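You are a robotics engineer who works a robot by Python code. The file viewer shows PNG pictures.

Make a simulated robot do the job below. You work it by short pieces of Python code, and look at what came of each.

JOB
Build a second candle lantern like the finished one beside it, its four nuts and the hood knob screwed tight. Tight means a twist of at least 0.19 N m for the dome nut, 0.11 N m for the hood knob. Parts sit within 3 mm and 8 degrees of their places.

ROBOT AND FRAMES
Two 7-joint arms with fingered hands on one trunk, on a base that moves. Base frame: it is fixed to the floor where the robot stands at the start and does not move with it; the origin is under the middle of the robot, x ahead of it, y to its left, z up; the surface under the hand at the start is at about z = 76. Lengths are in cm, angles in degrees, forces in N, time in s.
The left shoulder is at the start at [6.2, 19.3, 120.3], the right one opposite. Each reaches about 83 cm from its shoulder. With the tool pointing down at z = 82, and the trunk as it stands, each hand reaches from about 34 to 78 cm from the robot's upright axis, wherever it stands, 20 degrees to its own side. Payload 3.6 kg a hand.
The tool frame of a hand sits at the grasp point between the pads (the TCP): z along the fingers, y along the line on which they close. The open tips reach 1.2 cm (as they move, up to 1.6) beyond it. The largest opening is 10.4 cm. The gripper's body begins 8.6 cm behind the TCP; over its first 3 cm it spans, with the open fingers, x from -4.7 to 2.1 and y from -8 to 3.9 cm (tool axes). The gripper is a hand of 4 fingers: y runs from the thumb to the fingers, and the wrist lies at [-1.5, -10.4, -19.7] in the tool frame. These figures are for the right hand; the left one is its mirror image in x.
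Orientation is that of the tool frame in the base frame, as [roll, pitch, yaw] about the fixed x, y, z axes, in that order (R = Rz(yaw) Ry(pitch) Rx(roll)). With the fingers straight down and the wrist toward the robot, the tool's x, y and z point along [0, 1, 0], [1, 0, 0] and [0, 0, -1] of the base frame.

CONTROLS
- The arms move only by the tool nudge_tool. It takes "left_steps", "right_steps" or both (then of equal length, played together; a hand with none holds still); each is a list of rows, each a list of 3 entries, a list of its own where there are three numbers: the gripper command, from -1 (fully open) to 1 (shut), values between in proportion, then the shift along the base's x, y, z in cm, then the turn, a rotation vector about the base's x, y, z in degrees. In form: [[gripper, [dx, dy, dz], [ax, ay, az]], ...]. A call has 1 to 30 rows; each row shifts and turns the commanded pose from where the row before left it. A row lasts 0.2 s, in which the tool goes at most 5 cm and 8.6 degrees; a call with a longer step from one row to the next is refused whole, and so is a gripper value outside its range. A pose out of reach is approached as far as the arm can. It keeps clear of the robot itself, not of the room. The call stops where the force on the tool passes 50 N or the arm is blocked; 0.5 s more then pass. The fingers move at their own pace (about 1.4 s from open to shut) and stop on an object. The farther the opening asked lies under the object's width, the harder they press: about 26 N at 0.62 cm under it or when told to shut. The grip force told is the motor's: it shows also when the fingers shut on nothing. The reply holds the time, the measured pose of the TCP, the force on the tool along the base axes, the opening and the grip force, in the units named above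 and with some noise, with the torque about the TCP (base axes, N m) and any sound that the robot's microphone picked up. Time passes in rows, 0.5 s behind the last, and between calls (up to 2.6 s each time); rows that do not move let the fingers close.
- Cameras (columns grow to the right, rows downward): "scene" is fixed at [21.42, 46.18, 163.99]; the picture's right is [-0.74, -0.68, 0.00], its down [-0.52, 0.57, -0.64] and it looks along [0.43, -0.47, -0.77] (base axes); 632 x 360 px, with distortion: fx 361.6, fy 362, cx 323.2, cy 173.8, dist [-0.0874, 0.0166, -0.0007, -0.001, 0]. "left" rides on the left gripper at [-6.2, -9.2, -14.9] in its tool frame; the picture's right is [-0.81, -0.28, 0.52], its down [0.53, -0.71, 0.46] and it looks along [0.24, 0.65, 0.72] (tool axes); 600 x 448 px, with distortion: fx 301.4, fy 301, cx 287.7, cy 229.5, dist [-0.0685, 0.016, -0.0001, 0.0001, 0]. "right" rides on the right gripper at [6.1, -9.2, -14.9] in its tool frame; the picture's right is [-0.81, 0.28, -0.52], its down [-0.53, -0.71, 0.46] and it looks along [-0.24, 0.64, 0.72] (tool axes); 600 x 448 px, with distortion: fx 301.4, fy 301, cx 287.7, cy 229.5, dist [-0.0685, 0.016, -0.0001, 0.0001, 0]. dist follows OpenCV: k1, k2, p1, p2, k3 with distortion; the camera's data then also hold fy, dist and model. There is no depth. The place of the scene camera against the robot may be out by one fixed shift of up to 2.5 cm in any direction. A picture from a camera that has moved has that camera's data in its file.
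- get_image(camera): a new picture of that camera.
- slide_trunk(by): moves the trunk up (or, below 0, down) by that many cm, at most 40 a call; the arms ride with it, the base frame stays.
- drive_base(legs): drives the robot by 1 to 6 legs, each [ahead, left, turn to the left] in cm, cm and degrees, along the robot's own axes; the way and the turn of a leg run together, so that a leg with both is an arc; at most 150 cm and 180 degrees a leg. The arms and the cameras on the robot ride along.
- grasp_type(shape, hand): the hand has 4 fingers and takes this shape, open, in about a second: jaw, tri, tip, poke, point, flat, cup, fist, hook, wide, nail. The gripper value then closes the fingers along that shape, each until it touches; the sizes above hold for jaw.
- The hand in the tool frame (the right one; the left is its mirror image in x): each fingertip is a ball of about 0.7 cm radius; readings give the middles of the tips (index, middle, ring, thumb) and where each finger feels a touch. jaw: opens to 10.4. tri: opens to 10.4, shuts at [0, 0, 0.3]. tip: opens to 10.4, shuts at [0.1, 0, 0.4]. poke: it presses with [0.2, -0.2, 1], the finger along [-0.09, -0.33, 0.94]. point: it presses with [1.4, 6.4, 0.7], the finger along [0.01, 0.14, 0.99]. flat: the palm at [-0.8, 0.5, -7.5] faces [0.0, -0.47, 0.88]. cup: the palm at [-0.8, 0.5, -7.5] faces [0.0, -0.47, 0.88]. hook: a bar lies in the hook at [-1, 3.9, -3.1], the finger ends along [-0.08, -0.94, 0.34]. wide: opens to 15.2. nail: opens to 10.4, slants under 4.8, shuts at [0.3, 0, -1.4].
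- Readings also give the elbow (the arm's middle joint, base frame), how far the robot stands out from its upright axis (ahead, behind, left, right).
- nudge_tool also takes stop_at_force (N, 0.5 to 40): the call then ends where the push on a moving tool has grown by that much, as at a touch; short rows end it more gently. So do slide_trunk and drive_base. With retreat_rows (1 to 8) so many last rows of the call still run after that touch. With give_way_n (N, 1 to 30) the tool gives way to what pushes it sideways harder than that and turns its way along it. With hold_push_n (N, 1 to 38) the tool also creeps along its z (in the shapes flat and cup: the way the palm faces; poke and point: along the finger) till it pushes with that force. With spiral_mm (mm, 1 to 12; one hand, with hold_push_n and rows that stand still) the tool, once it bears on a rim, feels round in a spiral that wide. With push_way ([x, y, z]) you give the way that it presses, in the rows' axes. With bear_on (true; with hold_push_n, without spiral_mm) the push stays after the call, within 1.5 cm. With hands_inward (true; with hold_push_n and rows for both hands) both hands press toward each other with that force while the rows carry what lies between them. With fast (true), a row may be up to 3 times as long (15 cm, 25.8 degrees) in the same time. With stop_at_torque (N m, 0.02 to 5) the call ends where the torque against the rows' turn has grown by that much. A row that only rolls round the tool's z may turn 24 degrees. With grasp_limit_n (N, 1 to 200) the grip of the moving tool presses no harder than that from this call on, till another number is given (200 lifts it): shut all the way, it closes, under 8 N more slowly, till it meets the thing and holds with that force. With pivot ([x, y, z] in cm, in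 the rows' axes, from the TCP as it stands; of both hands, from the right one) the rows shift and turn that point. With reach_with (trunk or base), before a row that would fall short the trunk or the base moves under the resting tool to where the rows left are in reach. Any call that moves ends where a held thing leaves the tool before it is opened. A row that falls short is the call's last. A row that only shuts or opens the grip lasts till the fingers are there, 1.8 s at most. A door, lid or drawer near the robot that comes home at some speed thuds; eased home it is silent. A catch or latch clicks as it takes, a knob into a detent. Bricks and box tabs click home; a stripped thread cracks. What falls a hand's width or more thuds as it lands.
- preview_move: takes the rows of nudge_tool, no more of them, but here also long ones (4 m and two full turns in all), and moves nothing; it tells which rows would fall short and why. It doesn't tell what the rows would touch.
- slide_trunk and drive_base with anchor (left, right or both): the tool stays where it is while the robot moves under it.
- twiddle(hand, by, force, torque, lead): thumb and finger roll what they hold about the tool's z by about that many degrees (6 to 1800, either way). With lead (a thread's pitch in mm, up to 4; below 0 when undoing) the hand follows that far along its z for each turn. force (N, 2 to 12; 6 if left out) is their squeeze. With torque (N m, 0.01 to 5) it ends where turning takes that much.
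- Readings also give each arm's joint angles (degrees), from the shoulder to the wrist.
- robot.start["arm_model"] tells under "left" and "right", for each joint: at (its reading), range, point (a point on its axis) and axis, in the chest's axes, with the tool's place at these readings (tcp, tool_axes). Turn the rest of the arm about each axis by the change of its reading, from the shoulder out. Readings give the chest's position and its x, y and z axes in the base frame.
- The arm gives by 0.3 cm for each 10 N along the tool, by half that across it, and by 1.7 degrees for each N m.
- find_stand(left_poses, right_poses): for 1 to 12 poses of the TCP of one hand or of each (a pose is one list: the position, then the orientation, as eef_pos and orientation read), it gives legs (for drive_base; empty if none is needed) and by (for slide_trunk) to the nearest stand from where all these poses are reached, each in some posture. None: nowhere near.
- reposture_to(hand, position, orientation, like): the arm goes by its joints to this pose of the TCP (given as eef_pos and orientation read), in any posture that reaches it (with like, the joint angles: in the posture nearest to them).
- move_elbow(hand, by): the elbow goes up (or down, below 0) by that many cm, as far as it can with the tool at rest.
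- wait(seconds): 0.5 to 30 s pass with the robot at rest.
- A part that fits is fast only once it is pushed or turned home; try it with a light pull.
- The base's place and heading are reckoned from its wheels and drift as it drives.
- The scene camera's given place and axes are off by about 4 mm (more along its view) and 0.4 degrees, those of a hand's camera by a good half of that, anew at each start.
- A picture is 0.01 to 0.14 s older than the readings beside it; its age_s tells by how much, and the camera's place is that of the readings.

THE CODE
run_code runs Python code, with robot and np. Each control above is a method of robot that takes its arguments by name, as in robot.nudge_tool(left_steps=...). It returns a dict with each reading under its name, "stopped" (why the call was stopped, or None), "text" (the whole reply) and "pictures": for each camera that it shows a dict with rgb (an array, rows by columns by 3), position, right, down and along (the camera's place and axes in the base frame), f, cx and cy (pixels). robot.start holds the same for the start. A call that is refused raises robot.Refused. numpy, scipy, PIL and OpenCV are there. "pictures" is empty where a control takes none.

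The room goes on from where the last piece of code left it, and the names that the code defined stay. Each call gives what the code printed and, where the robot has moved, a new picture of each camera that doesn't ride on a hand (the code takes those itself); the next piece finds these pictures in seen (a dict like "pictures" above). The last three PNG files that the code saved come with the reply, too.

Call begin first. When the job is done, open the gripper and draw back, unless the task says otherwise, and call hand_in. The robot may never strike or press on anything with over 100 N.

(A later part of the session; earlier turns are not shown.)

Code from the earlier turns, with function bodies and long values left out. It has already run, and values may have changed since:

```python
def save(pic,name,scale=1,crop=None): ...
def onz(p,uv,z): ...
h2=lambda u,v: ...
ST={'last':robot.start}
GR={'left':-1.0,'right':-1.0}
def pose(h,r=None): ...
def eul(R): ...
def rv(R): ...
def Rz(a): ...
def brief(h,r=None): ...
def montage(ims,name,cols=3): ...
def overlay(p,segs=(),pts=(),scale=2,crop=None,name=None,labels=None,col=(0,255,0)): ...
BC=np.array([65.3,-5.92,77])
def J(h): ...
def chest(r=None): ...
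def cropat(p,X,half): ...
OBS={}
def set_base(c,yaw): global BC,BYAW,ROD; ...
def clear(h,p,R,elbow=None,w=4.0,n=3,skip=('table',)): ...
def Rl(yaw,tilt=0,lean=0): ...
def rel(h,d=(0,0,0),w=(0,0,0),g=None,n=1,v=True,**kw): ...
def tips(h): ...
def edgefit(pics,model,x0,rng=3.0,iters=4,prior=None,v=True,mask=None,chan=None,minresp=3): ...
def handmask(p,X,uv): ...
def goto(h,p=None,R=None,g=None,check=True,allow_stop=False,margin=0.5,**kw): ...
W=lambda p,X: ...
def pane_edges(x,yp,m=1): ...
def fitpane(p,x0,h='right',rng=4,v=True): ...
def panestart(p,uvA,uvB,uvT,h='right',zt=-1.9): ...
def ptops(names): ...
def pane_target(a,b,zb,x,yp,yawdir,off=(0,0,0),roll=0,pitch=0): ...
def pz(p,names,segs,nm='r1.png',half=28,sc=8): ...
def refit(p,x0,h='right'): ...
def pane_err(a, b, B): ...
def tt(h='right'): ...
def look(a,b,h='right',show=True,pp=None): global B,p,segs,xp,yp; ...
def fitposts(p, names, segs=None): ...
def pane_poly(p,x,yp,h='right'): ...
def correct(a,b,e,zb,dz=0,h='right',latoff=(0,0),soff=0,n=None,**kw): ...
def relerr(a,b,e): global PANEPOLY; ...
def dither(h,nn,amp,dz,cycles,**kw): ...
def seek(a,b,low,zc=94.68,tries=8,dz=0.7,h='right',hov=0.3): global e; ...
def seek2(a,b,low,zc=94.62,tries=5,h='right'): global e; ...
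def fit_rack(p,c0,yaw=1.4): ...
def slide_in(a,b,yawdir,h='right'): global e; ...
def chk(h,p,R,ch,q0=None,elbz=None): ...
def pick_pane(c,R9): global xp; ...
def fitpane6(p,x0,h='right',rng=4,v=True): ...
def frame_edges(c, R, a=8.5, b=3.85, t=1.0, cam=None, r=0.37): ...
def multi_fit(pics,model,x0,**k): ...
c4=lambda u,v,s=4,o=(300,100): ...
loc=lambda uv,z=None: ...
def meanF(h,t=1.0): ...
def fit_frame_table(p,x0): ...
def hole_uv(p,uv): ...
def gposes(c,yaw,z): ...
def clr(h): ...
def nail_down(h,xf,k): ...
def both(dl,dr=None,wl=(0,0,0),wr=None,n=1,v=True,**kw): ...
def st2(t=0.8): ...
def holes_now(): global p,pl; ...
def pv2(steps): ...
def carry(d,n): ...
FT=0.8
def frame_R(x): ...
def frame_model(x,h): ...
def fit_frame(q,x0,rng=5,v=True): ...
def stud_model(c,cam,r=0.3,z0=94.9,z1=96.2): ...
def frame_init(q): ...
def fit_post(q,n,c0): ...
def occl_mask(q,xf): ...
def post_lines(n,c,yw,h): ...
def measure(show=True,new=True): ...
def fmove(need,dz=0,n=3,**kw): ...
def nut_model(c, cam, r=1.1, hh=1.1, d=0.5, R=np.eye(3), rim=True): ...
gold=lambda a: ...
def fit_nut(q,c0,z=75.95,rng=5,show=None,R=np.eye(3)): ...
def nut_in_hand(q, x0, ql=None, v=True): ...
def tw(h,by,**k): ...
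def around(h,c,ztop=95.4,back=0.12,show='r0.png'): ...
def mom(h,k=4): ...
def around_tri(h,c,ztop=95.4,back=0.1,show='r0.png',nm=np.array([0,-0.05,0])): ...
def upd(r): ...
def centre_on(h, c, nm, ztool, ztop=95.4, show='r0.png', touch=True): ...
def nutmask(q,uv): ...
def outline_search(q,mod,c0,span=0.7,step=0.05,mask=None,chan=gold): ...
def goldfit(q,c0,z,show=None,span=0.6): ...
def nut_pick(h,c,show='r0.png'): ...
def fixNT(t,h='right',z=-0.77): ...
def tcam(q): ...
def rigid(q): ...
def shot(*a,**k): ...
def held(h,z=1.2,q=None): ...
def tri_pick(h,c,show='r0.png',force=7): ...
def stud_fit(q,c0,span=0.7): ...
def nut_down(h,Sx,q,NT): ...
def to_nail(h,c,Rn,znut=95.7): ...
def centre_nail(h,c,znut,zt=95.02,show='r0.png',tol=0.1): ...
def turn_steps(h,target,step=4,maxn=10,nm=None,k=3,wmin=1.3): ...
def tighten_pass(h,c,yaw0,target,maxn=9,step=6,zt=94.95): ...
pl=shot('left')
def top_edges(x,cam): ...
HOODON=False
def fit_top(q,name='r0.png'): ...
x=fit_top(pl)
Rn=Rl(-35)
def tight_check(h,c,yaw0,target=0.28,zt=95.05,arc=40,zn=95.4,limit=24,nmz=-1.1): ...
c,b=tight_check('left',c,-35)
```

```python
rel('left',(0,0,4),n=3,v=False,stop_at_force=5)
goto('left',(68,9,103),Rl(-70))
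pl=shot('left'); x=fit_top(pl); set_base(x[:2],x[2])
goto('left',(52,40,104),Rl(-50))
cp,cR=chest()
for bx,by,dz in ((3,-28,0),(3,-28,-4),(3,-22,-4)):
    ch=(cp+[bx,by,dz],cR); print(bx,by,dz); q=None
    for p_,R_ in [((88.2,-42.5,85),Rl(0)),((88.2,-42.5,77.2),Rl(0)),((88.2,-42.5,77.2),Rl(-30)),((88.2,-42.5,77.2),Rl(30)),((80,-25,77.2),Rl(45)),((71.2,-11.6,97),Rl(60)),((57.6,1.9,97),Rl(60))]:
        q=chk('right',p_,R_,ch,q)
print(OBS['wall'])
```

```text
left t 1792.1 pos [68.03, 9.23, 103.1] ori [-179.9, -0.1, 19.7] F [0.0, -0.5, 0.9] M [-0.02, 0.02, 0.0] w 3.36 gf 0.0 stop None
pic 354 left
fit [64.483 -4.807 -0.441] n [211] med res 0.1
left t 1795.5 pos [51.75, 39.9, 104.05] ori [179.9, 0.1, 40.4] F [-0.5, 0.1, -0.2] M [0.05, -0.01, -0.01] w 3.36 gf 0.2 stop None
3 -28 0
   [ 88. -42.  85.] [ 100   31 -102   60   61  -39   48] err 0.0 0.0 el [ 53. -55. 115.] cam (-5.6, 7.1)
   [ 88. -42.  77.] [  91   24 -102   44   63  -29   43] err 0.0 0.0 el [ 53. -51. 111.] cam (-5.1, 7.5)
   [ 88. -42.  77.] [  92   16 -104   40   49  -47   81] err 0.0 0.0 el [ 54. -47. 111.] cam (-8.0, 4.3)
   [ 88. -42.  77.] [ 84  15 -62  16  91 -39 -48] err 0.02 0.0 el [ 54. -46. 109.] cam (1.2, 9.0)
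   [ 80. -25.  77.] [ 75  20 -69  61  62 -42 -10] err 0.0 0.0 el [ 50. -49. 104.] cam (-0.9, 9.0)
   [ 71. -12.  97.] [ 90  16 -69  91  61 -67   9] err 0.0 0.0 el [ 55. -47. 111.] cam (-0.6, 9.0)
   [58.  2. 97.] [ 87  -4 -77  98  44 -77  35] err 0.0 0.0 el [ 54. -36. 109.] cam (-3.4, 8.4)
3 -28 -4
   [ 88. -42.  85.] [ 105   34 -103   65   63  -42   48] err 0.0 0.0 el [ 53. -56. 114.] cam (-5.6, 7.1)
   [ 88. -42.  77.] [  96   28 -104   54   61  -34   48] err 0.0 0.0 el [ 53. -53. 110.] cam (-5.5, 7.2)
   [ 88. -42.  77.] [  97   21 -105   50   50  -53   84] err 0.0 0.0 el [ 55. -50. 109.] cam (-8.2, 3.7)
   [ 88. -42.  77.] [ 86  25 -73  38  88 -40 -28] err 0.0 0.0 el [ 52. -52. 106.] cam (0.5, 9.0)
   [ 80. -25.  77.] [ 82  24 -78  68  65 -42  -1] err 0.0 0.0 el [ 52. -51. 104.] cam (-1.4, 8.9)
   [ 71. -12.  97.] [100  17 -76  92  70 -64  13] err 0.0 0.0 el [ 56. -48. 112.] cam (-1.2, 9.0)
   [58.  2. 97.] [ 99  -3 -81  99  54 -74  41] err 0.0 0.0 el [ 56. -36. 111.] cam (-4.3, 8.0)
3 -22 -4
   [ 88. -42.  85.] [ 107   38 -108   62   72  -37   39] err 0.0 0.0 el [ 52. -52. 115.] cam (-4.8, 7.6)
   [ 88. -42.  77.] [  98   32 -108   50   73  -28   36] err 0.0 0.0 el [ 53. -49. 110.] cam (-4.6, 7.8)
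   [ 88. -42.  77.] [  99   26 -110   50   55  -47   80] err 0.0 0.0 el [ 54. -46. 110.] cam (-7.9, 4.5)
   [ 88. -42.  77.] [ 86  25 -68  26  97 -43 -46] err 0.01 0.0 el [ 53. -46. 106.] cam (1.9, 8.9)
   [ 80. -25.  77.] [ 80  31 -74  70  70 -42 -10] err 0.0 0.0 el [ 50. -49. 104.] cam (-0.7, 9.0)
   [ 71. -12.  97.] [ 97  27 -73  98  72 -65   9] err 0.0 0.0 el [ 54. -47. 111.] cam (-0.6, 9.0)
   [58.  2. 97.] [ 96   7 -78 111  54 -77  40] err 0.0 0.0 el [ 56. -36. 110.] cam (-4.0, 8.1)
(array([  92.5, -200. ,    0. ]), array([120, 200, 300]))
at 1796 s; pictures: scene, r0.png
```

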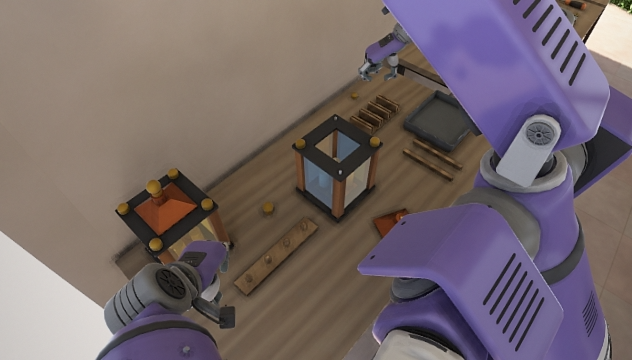

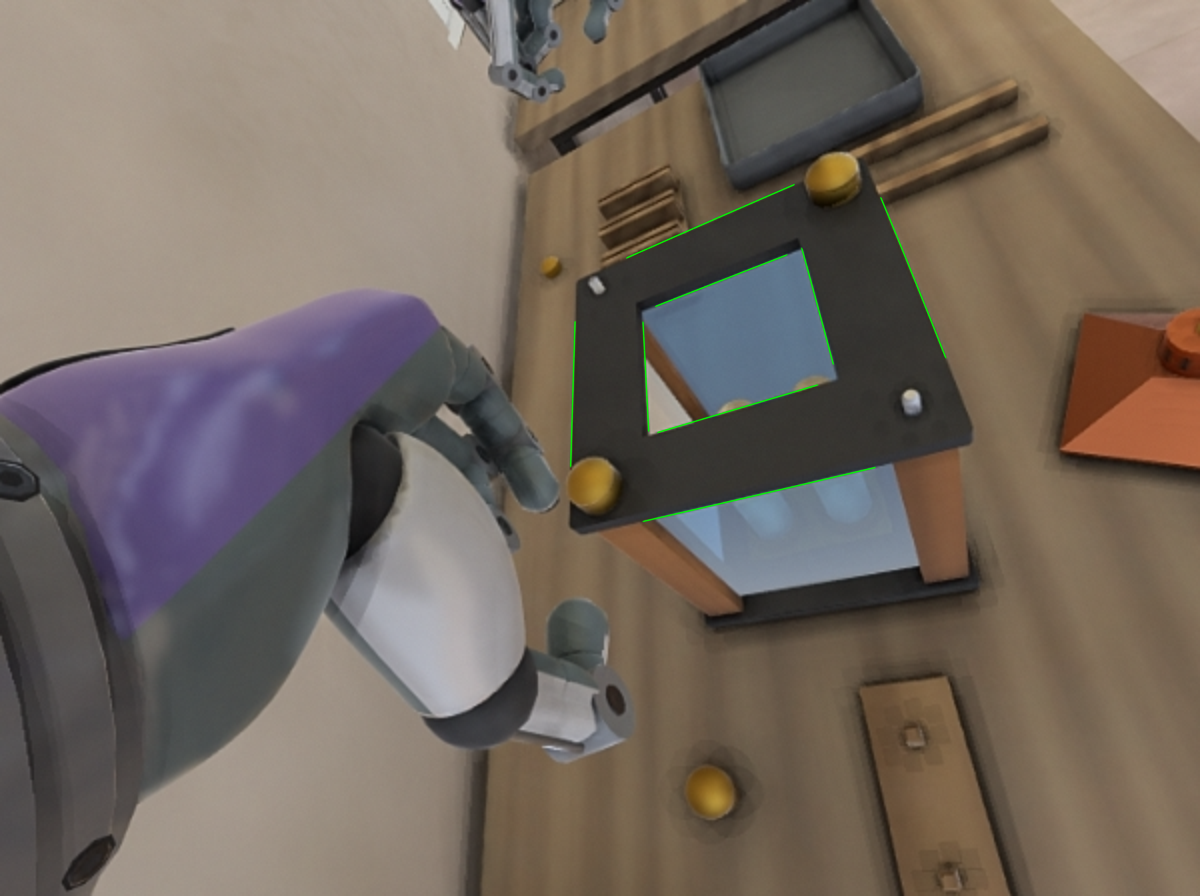

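```python
OBS['lantern']=(np.array([55.8,-13.5,76.]),np.array([73.2,3.8,95.4])); OBS['nutFL']=(np.array([70,0.7,95.]),np.array([72.6,3.3,97.2]))
goto('right',(66,-20,104),Rl(30))
r=upd(robot.drive_base(legs=[[2.8,-26,0]])); print(r['stopped'],r['robot x, y, heading'],r['chest position']); brief('left'); brief('right')
goto('left',(50,22,104),Rl(-60))
upd(robot.grasp_type(shape='tri',hand='right')); GR['right']=-1; rel('right',g=0.3,n=1,v=False)
goto('right',(80,-43,92),Rl(-20)); J('right')
pA=shot('right','r0.png')
```

```text
right t 1797.1 pos [65.95, -20.28, 103.9] ori [180.0, -0.1, 119.8] F [-0.1, -0.1, -0.1] M [0.02, 0.02, 0.0] w 3.33 gf 0.0 stop None
None [19.68, -19.83, 0.6] [23.73, -19.8, 123.28]
left t 1800.1 pos [54.38, 13.95, 103.96] ori [179.9, 0.1, 40.7] F [0.1, -0.8, 0.5] M [-0.02, 0.02, 0.0] w 3.36 gf 0.1 stop None
right t 1800.1 pos [68.89, -45.94, 104.01] ori [-180.0, -0.1, 120.2] F [-0.1, -0.1, 0.6] M [-0.01, -0.03, 0.02] w 3.33 gf 0.0 stop None
left t 1801.6 pos [50.09, 21.9, 104.23] ori [179.9, -0.1, 30.0] F [0.1, -0.8, 0.9] M [0.01, 0.0, 0.04] w 3.36 gf 0.1 stop None
right t 1806.8 pos [79.84, -43.08, 91.87] ori [-179.8, -0.1, 70.0] F [0.1, 0.0, -0.4] M [-0.01, 0.02, 0.0] w 3.58 gf 0.0 stop None
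  J [112.0, 46.0, -108.9, 94.1, 48.7, -62.1, 85.5] elbow [49.55, -59.62, 121.46]
pic 355 right
at 1807 s; pictures: scene, r0.png
```

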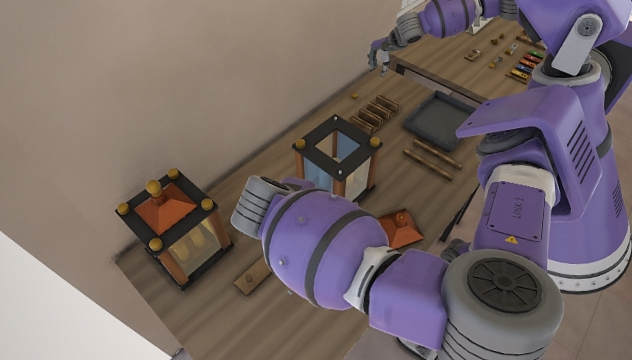

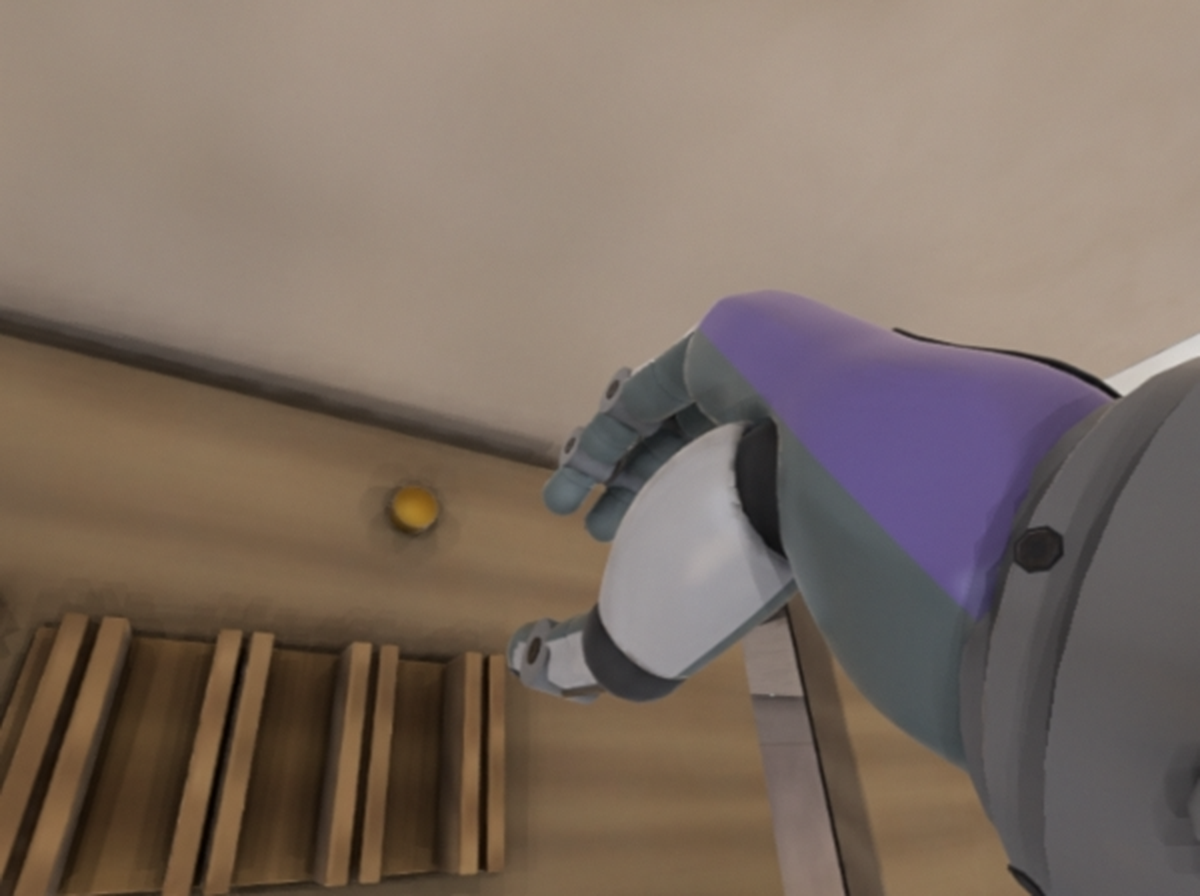

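```python
import inspect
pA=shot('right','a.png',2)
```

```text
pic 356 right
at 1808 s; pictures: scene, a.png
```

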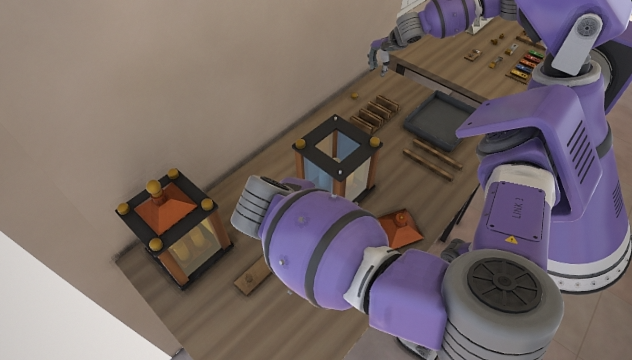

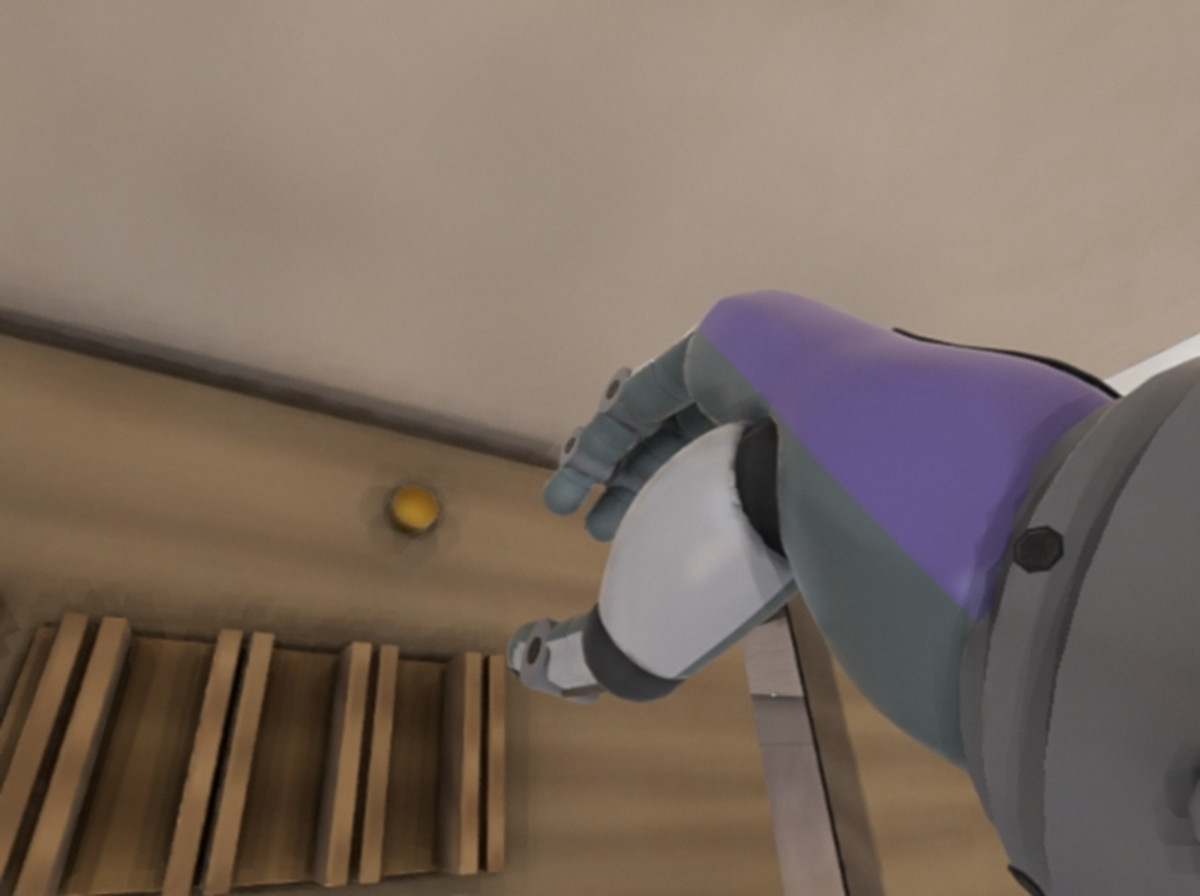

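```python
c0=onz(pA,h2(414,509),77.2) if len(inspect.signature(h2).parameters)==2 else onz(pA,h2((414,509)),77.2)
print(c0)
f2=lambda u,v,z:onz(pA,((u-0.5)/2,(v-0.5)/2),z)
N4=goldfit(pA,c0,75.95,show='r0.png'); print('N4',N4)
for uv in [(0,333),(300,402),(550,468)]: print('table edge',f2(*uv,76))
for uv in [(0,310),(300,378),(550,447)]: print('dark band top',f2(*uv,76))
for uv in [(65,617),(505,655)]: print('rack',f2(*uv,78.5))
print(OBS)
brief('right'); print(GR)
```

```text
[ 88.04 -42.06  77.2 ]
N4 [ 88.29 -42.18  75.95]
table edge [ 92.89 -21.55  76.  ]
table edge [ 93.62 -35.17  76.  ]
table edge [ 93.79 -51.18  76.  ]
dark band top [ 94.16 -21.06  76.  ]
dark band top [ 95.21 -34.84  76.  ]
dark band top [ 95.47 -51.18  76.  ]
rack [ 79.79 -28.95  78.5 ]
rack [ 80.46 -47.19  78.5 ]
{'rodNL': (array([57.34,  1.64, 76.  ]), array([58.14,  2.44, 96.1 ])), 'rodFL': (array([70.93,  1.54, 76.  ]), array([71.73,  2.34, 96.1 ])), 'rodFR': (array([ 70.83, -12.06,  76.  ]), array([ 71.63, -11.26,  96.1 ])), 'rodNR': (array([ 57.23, -11.95,  76.  ]), array([ 58.03, -11.15,  96.1 ])), 'model': (array([71. , 27.8, 76. ]), array([89. , 45.3, 97.3])), 'modelknob': (array([78, 33, 76]), array([ 84. ,  39. , 105.5])), 'wall': (array([  92.5, -200. ,    0. ]), array([120, 200, 300])), 'panes': (array([ 71. , -48.5,  76. ]), array([ 80. , -28.5,  80.5])), 'table': (array([ 33, -62,  70]), array([93, 52, 76])), 'hood': (array([40. , -8.5, 76. ]), array([45, -4, 83])), 'lantern': (array([ 55.8, -13.5,  76. ]), array([73.2,  3.8, 95.4])), 'sticks': (array([ 36., -39.,  76.]), array([ 58. , -30.5,  77.8])), 'nutNR': (array([ 56.4, -13. ,  95. ]), array([ 59. , -10.4,  97.2])), 'postrack': (array([58.,  8., 76.]), array([63.3, 34.7, 76.9])), 'nutFL': (array([70. ,  0.7, 95. ]), array([72.6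,  3.3, 97.2]))}
right t 1807.8 pos [79.84, -43.09, 91.88] ori [-179.8, -0.1, 70.0] F [-0.2, 0.3, -0.4] M [0.0, 0.02, -0.01] w 3.58 gf 0.1 stop None
{'left': 0.36, 'right': 0.3}
at 1808 s; pictures: r0.png
```

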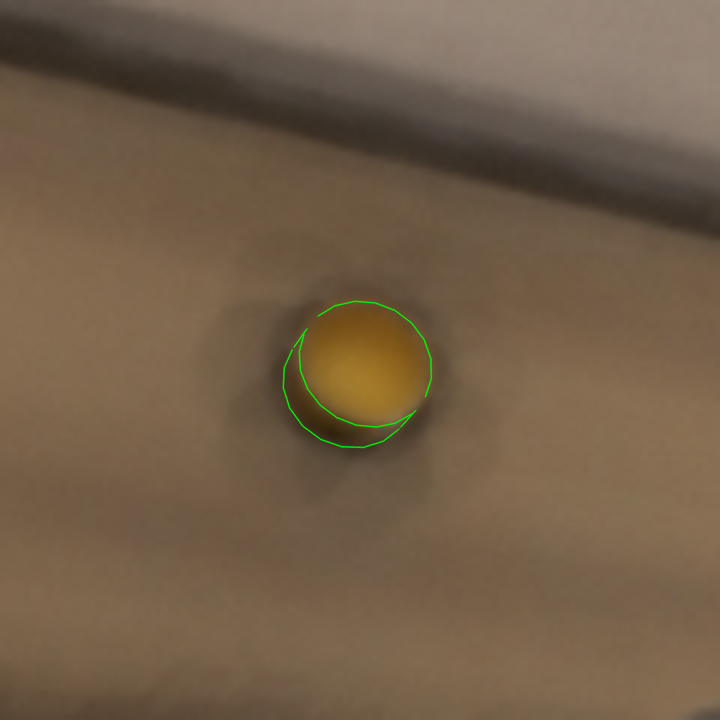

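```python
OBS['wall']=(np.array([93.3,-200,0]),np.array([120,200,300]))
p0,R0=pose('right')
for yaw in [-20,-30,-40,-50,-55,-62,-70,-80]:
    for tilt in [0,10]:
        R=Rl(yaw,tilt); p=np.r_[N4[:2],77.3]
        t=robot.preview_move(right_steps=[[0.3,(p+[0,0,6]-p0).tolist(),rv(R@R0.T).tolist()],[0.3,[0,0,-6],[0,0,0]]])['text'].split('\n')[0]
        print(yaw,tilt,clear('right',p,R,w=3.6),t[:200])
```

```text
-20 0 [('knuck-wall', 0.3), ('index-wall', 0.7), ('palm-wall', 1.0)] every row is in reach
-20 10 [('knuck-wall', 1.2), ('index-wall', 1.5), ('palm-wall', 2.2)] every row is in reach
-30 0 [('knuck-wall', 0.4), ('index-wall', 1.0), ('palm-wall', 1.3)] every row is in reach
-30 10 [('knuck-wall', 1.3), ('index-wall', 1.7), ('palm-wall', 2.4)] every row is in reach
-40 0 [('knuck-wall', 0.6), ('index-wall', 1.3), ('palm-wall', 1.6)] every row is in reach
-40 10 [('knuck-wall', 1.4), ('index-wall', 2.0), ('palm-wall', 2.6)] every row is in reach
-50 0 [('knuck-wall', 0.9), ('index-wall', 1.8), ('palm-wall', 2.0)] right hand would fall short: row 2 (row 2: the arm is stretched; short by 0.6 cm and 0.0 degrees; another posture of the arm reaches the last pose; with reach_with the robot looks for a place from whi
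-50 10 [('knuck-wall', 1.6), ('index-wall', 2.3), ('palm-wall', 2.8)] every row is in reach
-55 0 [('knuck-wall', 1.1), ('index-wall', 2.0), ('palm-wall', 2.1)] right hand would fall short: row 2 (row 2: the arm is stretched; short by 2.0 cm and 0.0 degrees; the last pose is in reach with the trunk moved by -10.0 cm; with reach_with the robot looks for a plac
-55 10 [('knuck-wall', 1.7), ('index-wall', 2.5), ('palm-wall', 2.9)] right hand would fall short: row 2 (row 2: the arm is stretched; short by 0.8 cm and 0.0 degrees; the last pose is in reach with the trunk moved by -10.0 cm; with reach_with the robot looks for a plac
-62 0 [('knuck-wall', 1.4), ('cam-wall', 1.6), ('palm-wall', 2.4)] right hand would fall short: row 2 (row 2: the arm is stretched; short by 4.8 cm and 0.0 degrees; the last pose is in reach with the trunk moved by -15.0 cm; with reach_with the robot looks for a plac
-62 10 [('knuck-wall', 1.9), ('index-wall', 2.8), ('cam-wall', 2.8)] right hand would fall short: row 2 (row 2: the arm is stretched; short by 3.8 cm and 0.0 degrees; the last pose is in reach with the trunk moved by -10.0 cm; with reach_with the robot looks for a plac
-70 0 [('cam-wall', -0.2), ('knuck-wall', 1.8), ('strut-wall', 2.2)] right hand would fall short: row 1, 2 (row 1: the arm is stretched; short by 0.6 cm and 2.0 degrees; the last pose is in reach with the trunk moved by -15.0 cm; with reach_with the robot looks for a p
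-70 10 [('cam-wall', 0.7), ('knuck-wall', 2.1), ('palm-wall', 3.1)] right hand would fall short: row 1, 2 (row 1: the arm is stretched; short by 0.6 cm and 2.0 degrees; the last pose is in reach with the trunk moved by -15.0 cm; with reach_with the robot looks for a p
-80 0 [('cam-wall', -1.4), ('strut-wall', 0.3), ('knuck-wall', 2.3)] right hand would fall short: row 1, 2 (row 1: the arm is stretched; short by 1.5 cm and 7.0 degrees; the last pose is in reach with the trunk moved by -10.0 cm; with reach_with the robot looks for a p
-80 10 [('cam-wall', -1.4), ('strut-wall', 0.8), ('knuck-wall', 2.4)] right hand would fall short: row 1, 2 (row 1: the arm is stretched; short by 1.6 cm and 8.0 degrees; the last pose is in reach with the trunk moved by -10.0 cm; with reach_with the robot looks for a p
at 1808 s; pictures: scene
```

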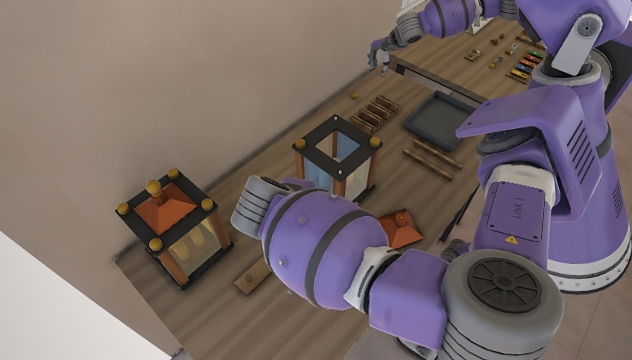

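```python
R=Rl(-42)
goto('right',(85.5,-42.2,86),R,step=2.5)
goto('right',np.r_[N4[:2],80.0],R,step=0.6,stop_at_force=4,margin=0.3)
J('right')
q=shot('right','a.png',2); N4b=goldfit(q,N4,75.95,show='r0.png'); print(N4b, q['tR'].T@(N4b-q['tp']))
```

```text
right t 1809.5 pos [85.71, -42.0, 85.9] ori [179.8, 0.2, 48.2] F [-0.4, -0.1, -0.9] M [-0.02, 0.03, -0.02] w 3.58 gf 0.0 stop None
right t 1812.9 pos [88.19, -42.4, 80.09] ori [179.9, -0.1, 47.8] F [-0.3, 0.1, -1.0] M [-0.01, 0.0, 0.01] w 3.58 gf 0.1 stop None
  J [95.1, 16.9, -105.4, 41.2, 51.8, -56.4, 90.2] elbow [55.04, -45.21, 112.43]
pic 357 right
[ 88.47 -42.26  75.95] [ 0.24 -0.01  4.13]
at 1813 s; pictures: scene, a.png, r0.png
```

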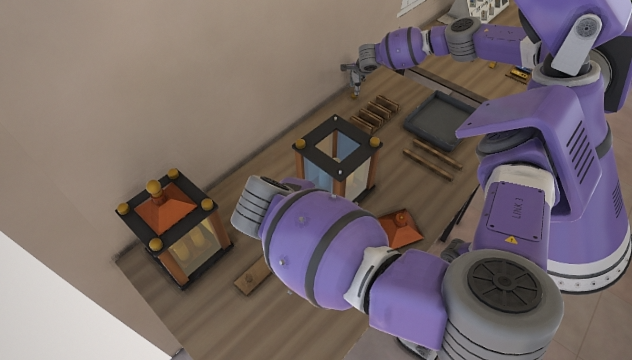

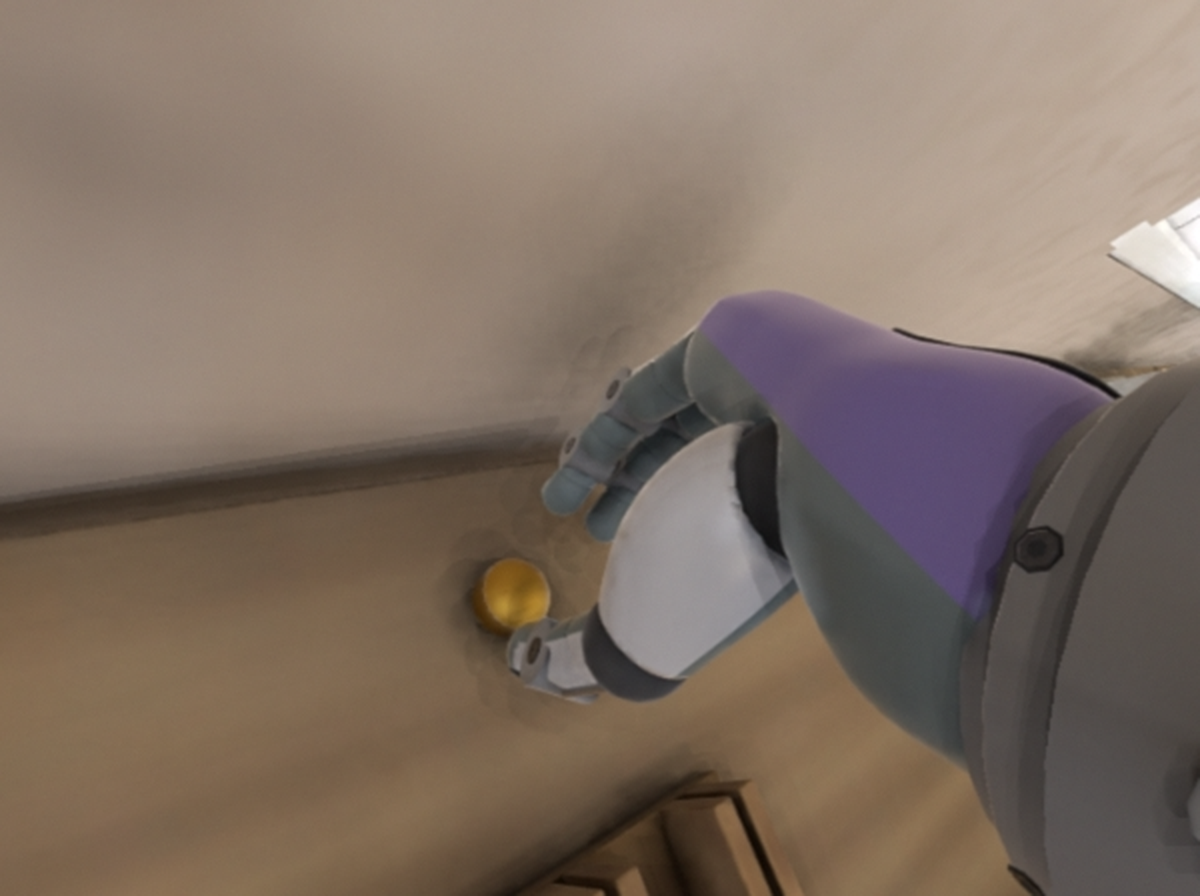

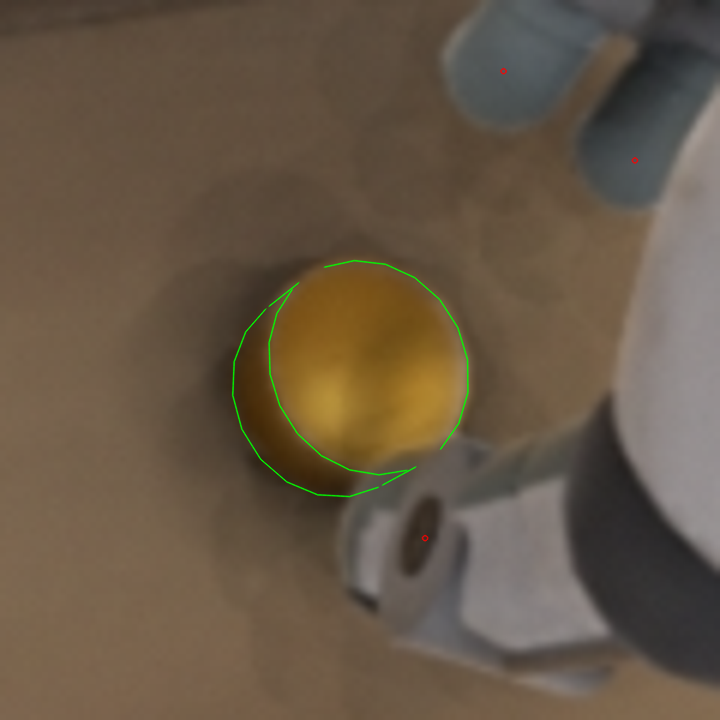

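```python
ims=tri_pick('right',N4b)
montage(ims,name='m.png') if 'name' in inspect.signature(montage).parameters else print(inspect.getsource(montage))
J('right')
```

```text
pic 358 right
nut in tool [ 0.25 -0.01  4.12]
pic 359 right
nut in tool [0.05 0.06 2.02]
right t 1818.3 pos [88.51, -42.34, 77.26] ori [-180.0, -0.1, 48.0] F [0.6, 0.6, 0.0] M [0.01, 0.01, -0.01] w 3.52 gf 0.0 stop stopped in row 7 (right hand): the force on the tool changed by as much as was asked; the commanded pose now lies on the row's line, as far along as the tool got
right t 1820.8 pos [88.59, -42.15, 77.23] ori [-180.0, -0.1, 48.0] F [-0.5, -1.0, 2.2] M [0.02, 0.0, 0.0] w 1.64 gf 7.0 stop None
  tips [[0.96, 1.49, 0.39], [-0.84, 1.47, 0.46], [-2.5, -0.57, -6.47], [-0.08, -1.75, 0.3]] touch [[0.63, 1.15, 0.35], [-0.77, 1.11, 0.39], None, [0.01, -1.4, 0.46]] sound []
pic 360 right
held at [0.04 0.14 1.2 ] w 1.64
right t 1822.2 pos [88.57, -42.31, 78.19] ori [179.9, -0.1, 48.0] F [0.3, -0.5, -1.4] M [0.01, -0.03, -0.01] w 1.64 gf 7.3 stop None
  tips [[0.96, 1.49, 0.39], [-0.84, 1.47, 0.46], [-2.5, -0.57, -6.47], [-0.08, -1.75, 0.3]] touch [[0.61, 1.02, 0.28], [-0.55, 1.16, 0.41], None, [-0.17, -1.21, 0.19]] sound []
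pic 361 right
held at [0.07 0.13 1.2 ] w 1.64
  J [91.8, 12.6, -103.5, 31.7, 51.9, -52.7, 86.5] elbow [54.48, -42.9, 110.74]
at 1823 s; pictures: scene, m.png
```

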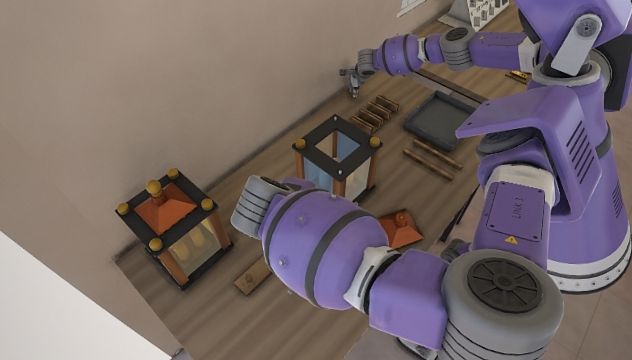

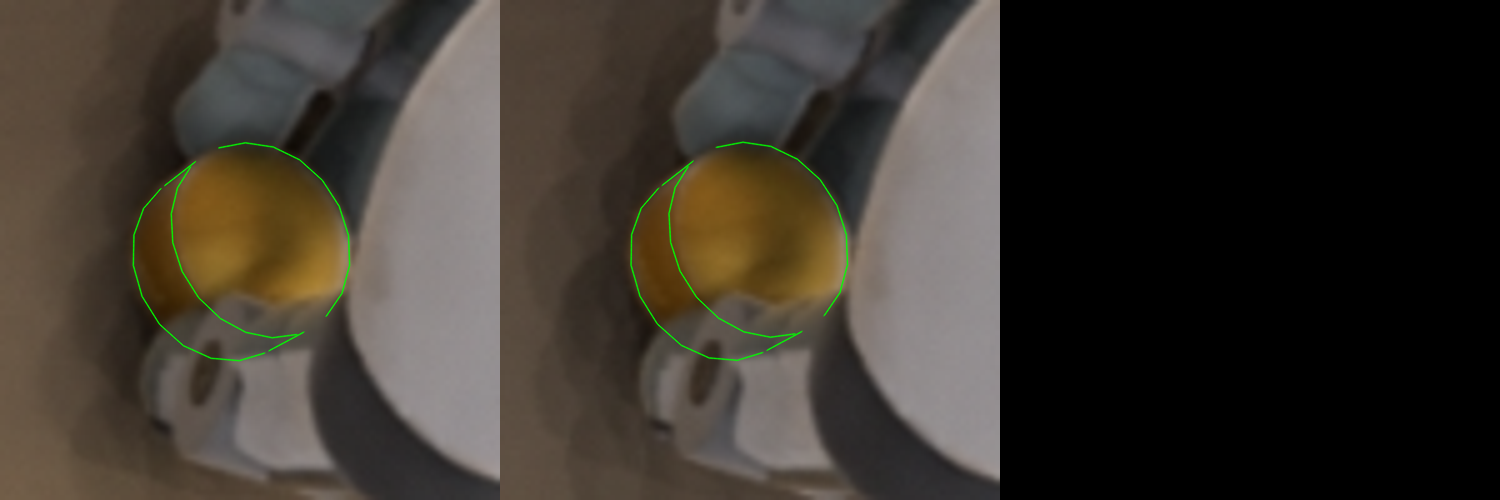

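```python
goto('right',(87,-42,82),Rl(-42),step=0.8,margin=0.3); tips('right')
goto('right',(82,-38,92),Rl(-25),step=1.5,astep=4); tips('right')
goto('right',(73,-24,100),Rl(25),step=1.5,astep=4); tips('right'); J('right')
NT,im=held('right',z=1.27)
q=shot('right','a.png',2)
```

```text
right t 1824.9 pos [86.84, -42.09, 81.92] ori [179.9, -0.1, 48.0] F [0.1, -0.6, -1.0] M [-0.04, -0.02, -0.01] w 1.64 gf 6.8 stop None
  tips [[0.96, 1.49, 0.39], [-0.84, 1.47, 0.46], [-2.5, -0.57, -6.47], [-0.08, -1.75, 0.3]] touch [[0.63, 1.07, 0.28], [-0.56, 1.15, 0.35], None, [-0.1, -1.22, 0.2]] sound []
right t 1827.4 pos [82.09, -37.97, 92.02] ori [-179.5, 0.3, 64.9] F [0.0, 0.5, -1.2] M [0.0, -0.01, 0.01] w 1.67 gf 7.3 stop None
  tips [[0.96, 1.49, 0.39], [-0.87, 1.48, 0.39], [-2.48, -0.39, -6.45], [-0.08, -1.75, 0.3]] touch [[0.58, 1.16, 0.32], [-0.61, 1.14, 0.47], None, [0.05, -1.19, 0.19]] sound []
right t 1830.9 pos [72.9, -24.02, 99.88] ori [179.6, -0.5, 115.2] F [0.5, 0.5, -0.7] M [0.01, -0.01, 0.0] w 1.54 gf 6.9 stop None
  tips [[0.96, 1.49, 0.39], [-0.87, 1.48, 0.39], [-2.48, -0.39, -6.45], [-0.05, -1.87, 0.42]] touch [[0.48, 1.04, 0.27], [-0.55, 0.96, 0.41], None, [-0.07, -1.15, 0.35]] sound []
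  J [118.5, 38.2, -101.0, 109.8, 60.1, -57.6, 58.1] elbow [52.63, -56.03, 123.87]
pic 362 right
held at [-0.05  0.06  1.27] w 1.54
pic 363 right
at 1832 s; pictures: scene, a.png
```

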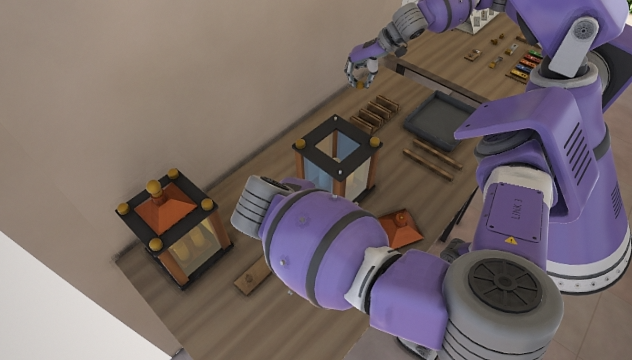

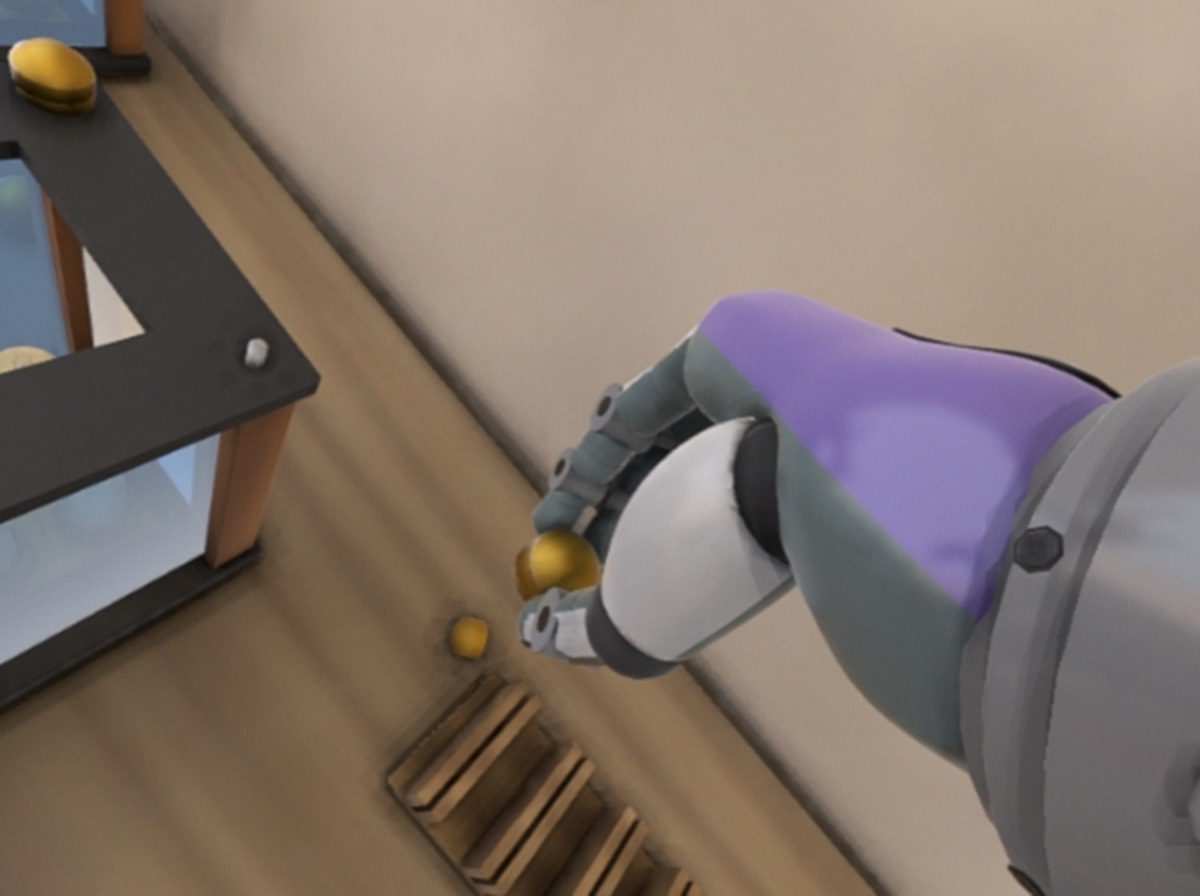

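```python
S0=onz(q,h2(259,346),96.25); print(S0)
S,m=stud_fit(q,S0); print(S)
im1=overlay(q,m,scale=6,crop=cropat(q,S,40))
R=Rl(30)
goto('right',np.r_[S[:2],96.25+2.6]-R@NT,R,step=1.2,astep=4); tips('right'); J('right')
q=shot('right','a.png',2)
NT,im=held('right',z=1.27,q=q)
S,m=stud_fit(q,S); print(S,'nut at',W(q,NT))
im2=overlay(q,m,scale=5,crop=cropat(q,S,50))
montage([im1,im,im2],name='m.png')
```

```text
[ 71.19 -11.6   96.25]
[ 71.19 -11.5   96.25]
right t 1835.0 pos [71.22, -11.46, 100.21] ori [-179.8, -0.1, 120.0] F [-0.1, 0.7, 0.2] M [0.0, -0.01, -0.02] w 1.55 gf 6.9 stop None
  tips [[0.96, 1.49, 0.39], [-0.91, 1.54, 0.45], [-2.48, -0.39, -6.45], [0.0, -1.74, 0.31]] touch [[0.61, 1.05, 0.37], [-0.75, 1.1, 0.39], None, [-0.07, -1.19, 0.31]] sound []
  J [118.0, 18.2, -99.1, 101.2, 59.9, -61.7, 63.9] elbow [56.71, -45.94, 123.99]
pic 364 right
held at [-0.03  0.15  1.27] w 1.55
[ 71.24 -11.45  96.25] nut at [ 71.37 -11.39  98.94]
at 1835 s; pictures: scene, a.png, m.png
```

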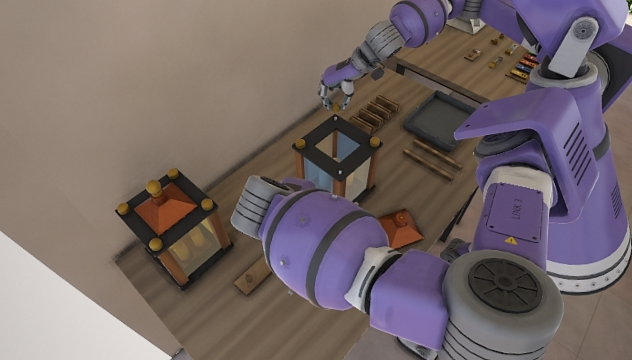

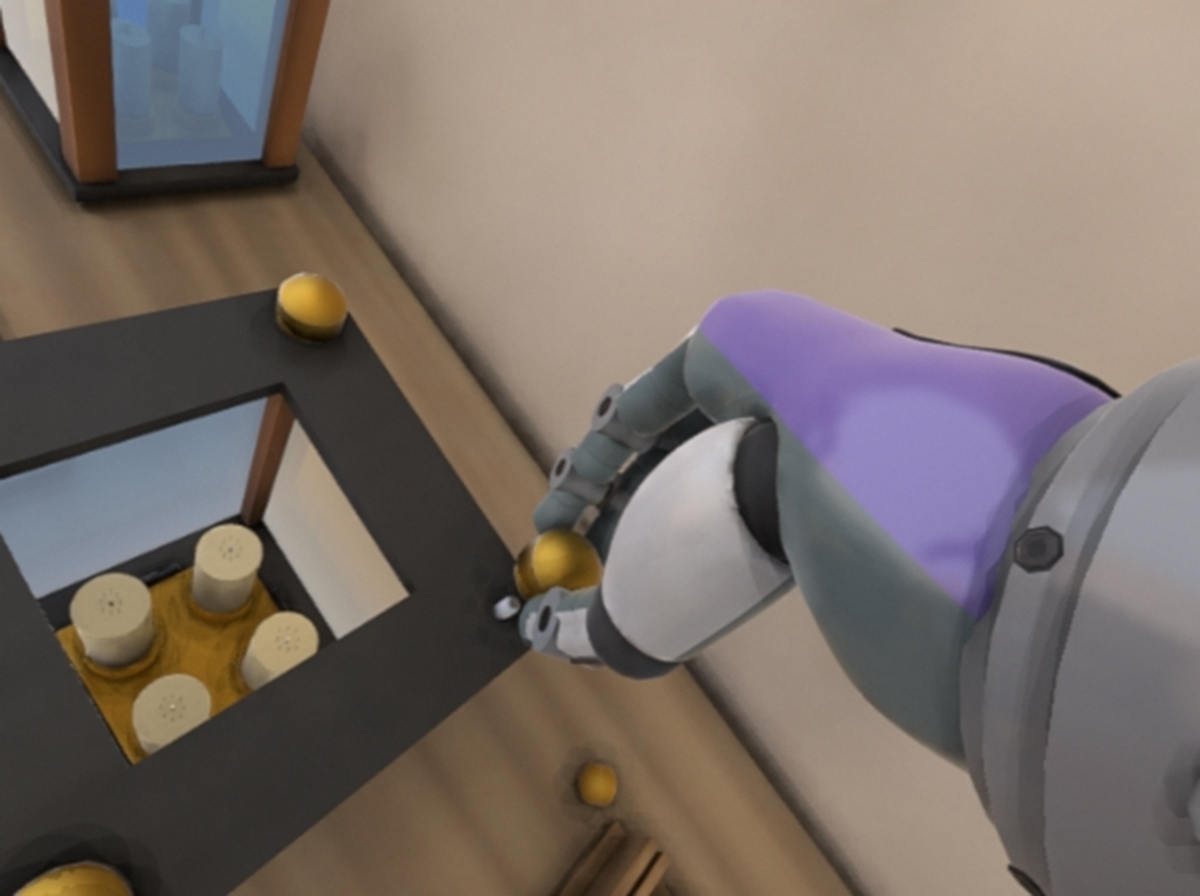

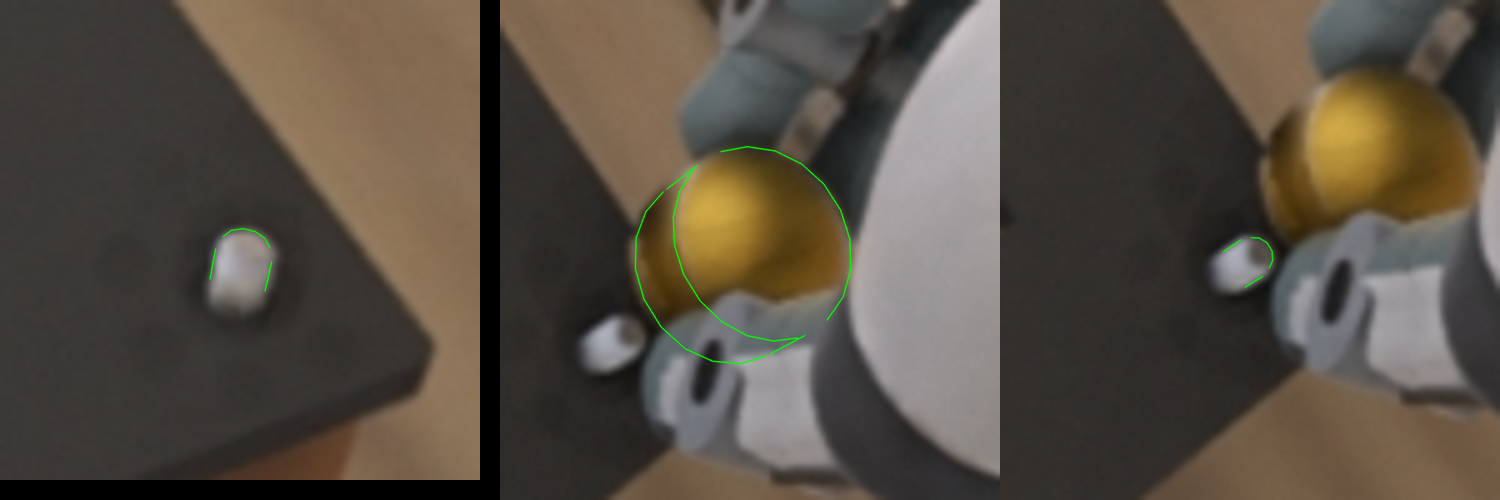

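```python
x=fit_top(q,name=None); print(x); set_base(x[:2],x[2]); print(ROD)
SFR=S.copy()
q=nut_down('right',SFR,q,NT)
_,im=held('right',z=1.27,q=q)
save(im,'m.png') if False else montage([im],name='m.png')
```

```text
fit [64.425 -4.696  0.085] n [171] med res 0.21
[64.43 -4.7   0.08]
{'NL': array([57.62,  2.09, 96.  ]), 'FL': array([71.22,  2.11, 96.  ]), 'FR': array([ 71.24, -11.49,  96.  ]), 'NR': array([ 57.64, -11.51,  96.  ])}
pic 365 right
over [ 71.09 -11.49  96.8 ]
right t 1839.2 pos [70.93, -11.48, 97.55] ori [-179.8, -0.1, 120.0] F [0.3, -0.5, 1.2] M [0.02, 0.01, 0.02] w 1.56 gf 6.2 stop stopped in row 7 (right hand): the force on the tool changed by as much as was asked; the commanded pose now lies on the row's line, as far along as the tool got
  tips [[0.96, 1.49, 0.39], [-1.0, 1.47, 0.33], [-2.48, -0.39, -6.45], [0.0, -1.74, 0.31]] touch [[0.59, 1.13, 0.29], [-0.56, 1.01, 0.31], None, [-0.04, -1.25, 0.3]] sound []
pic 366 right
stop at [ 71.15 -11.44  96.25]
held at [0.01 0.19 1.27] w 1.56
at 1840 s; pictures: scene, m.png
```

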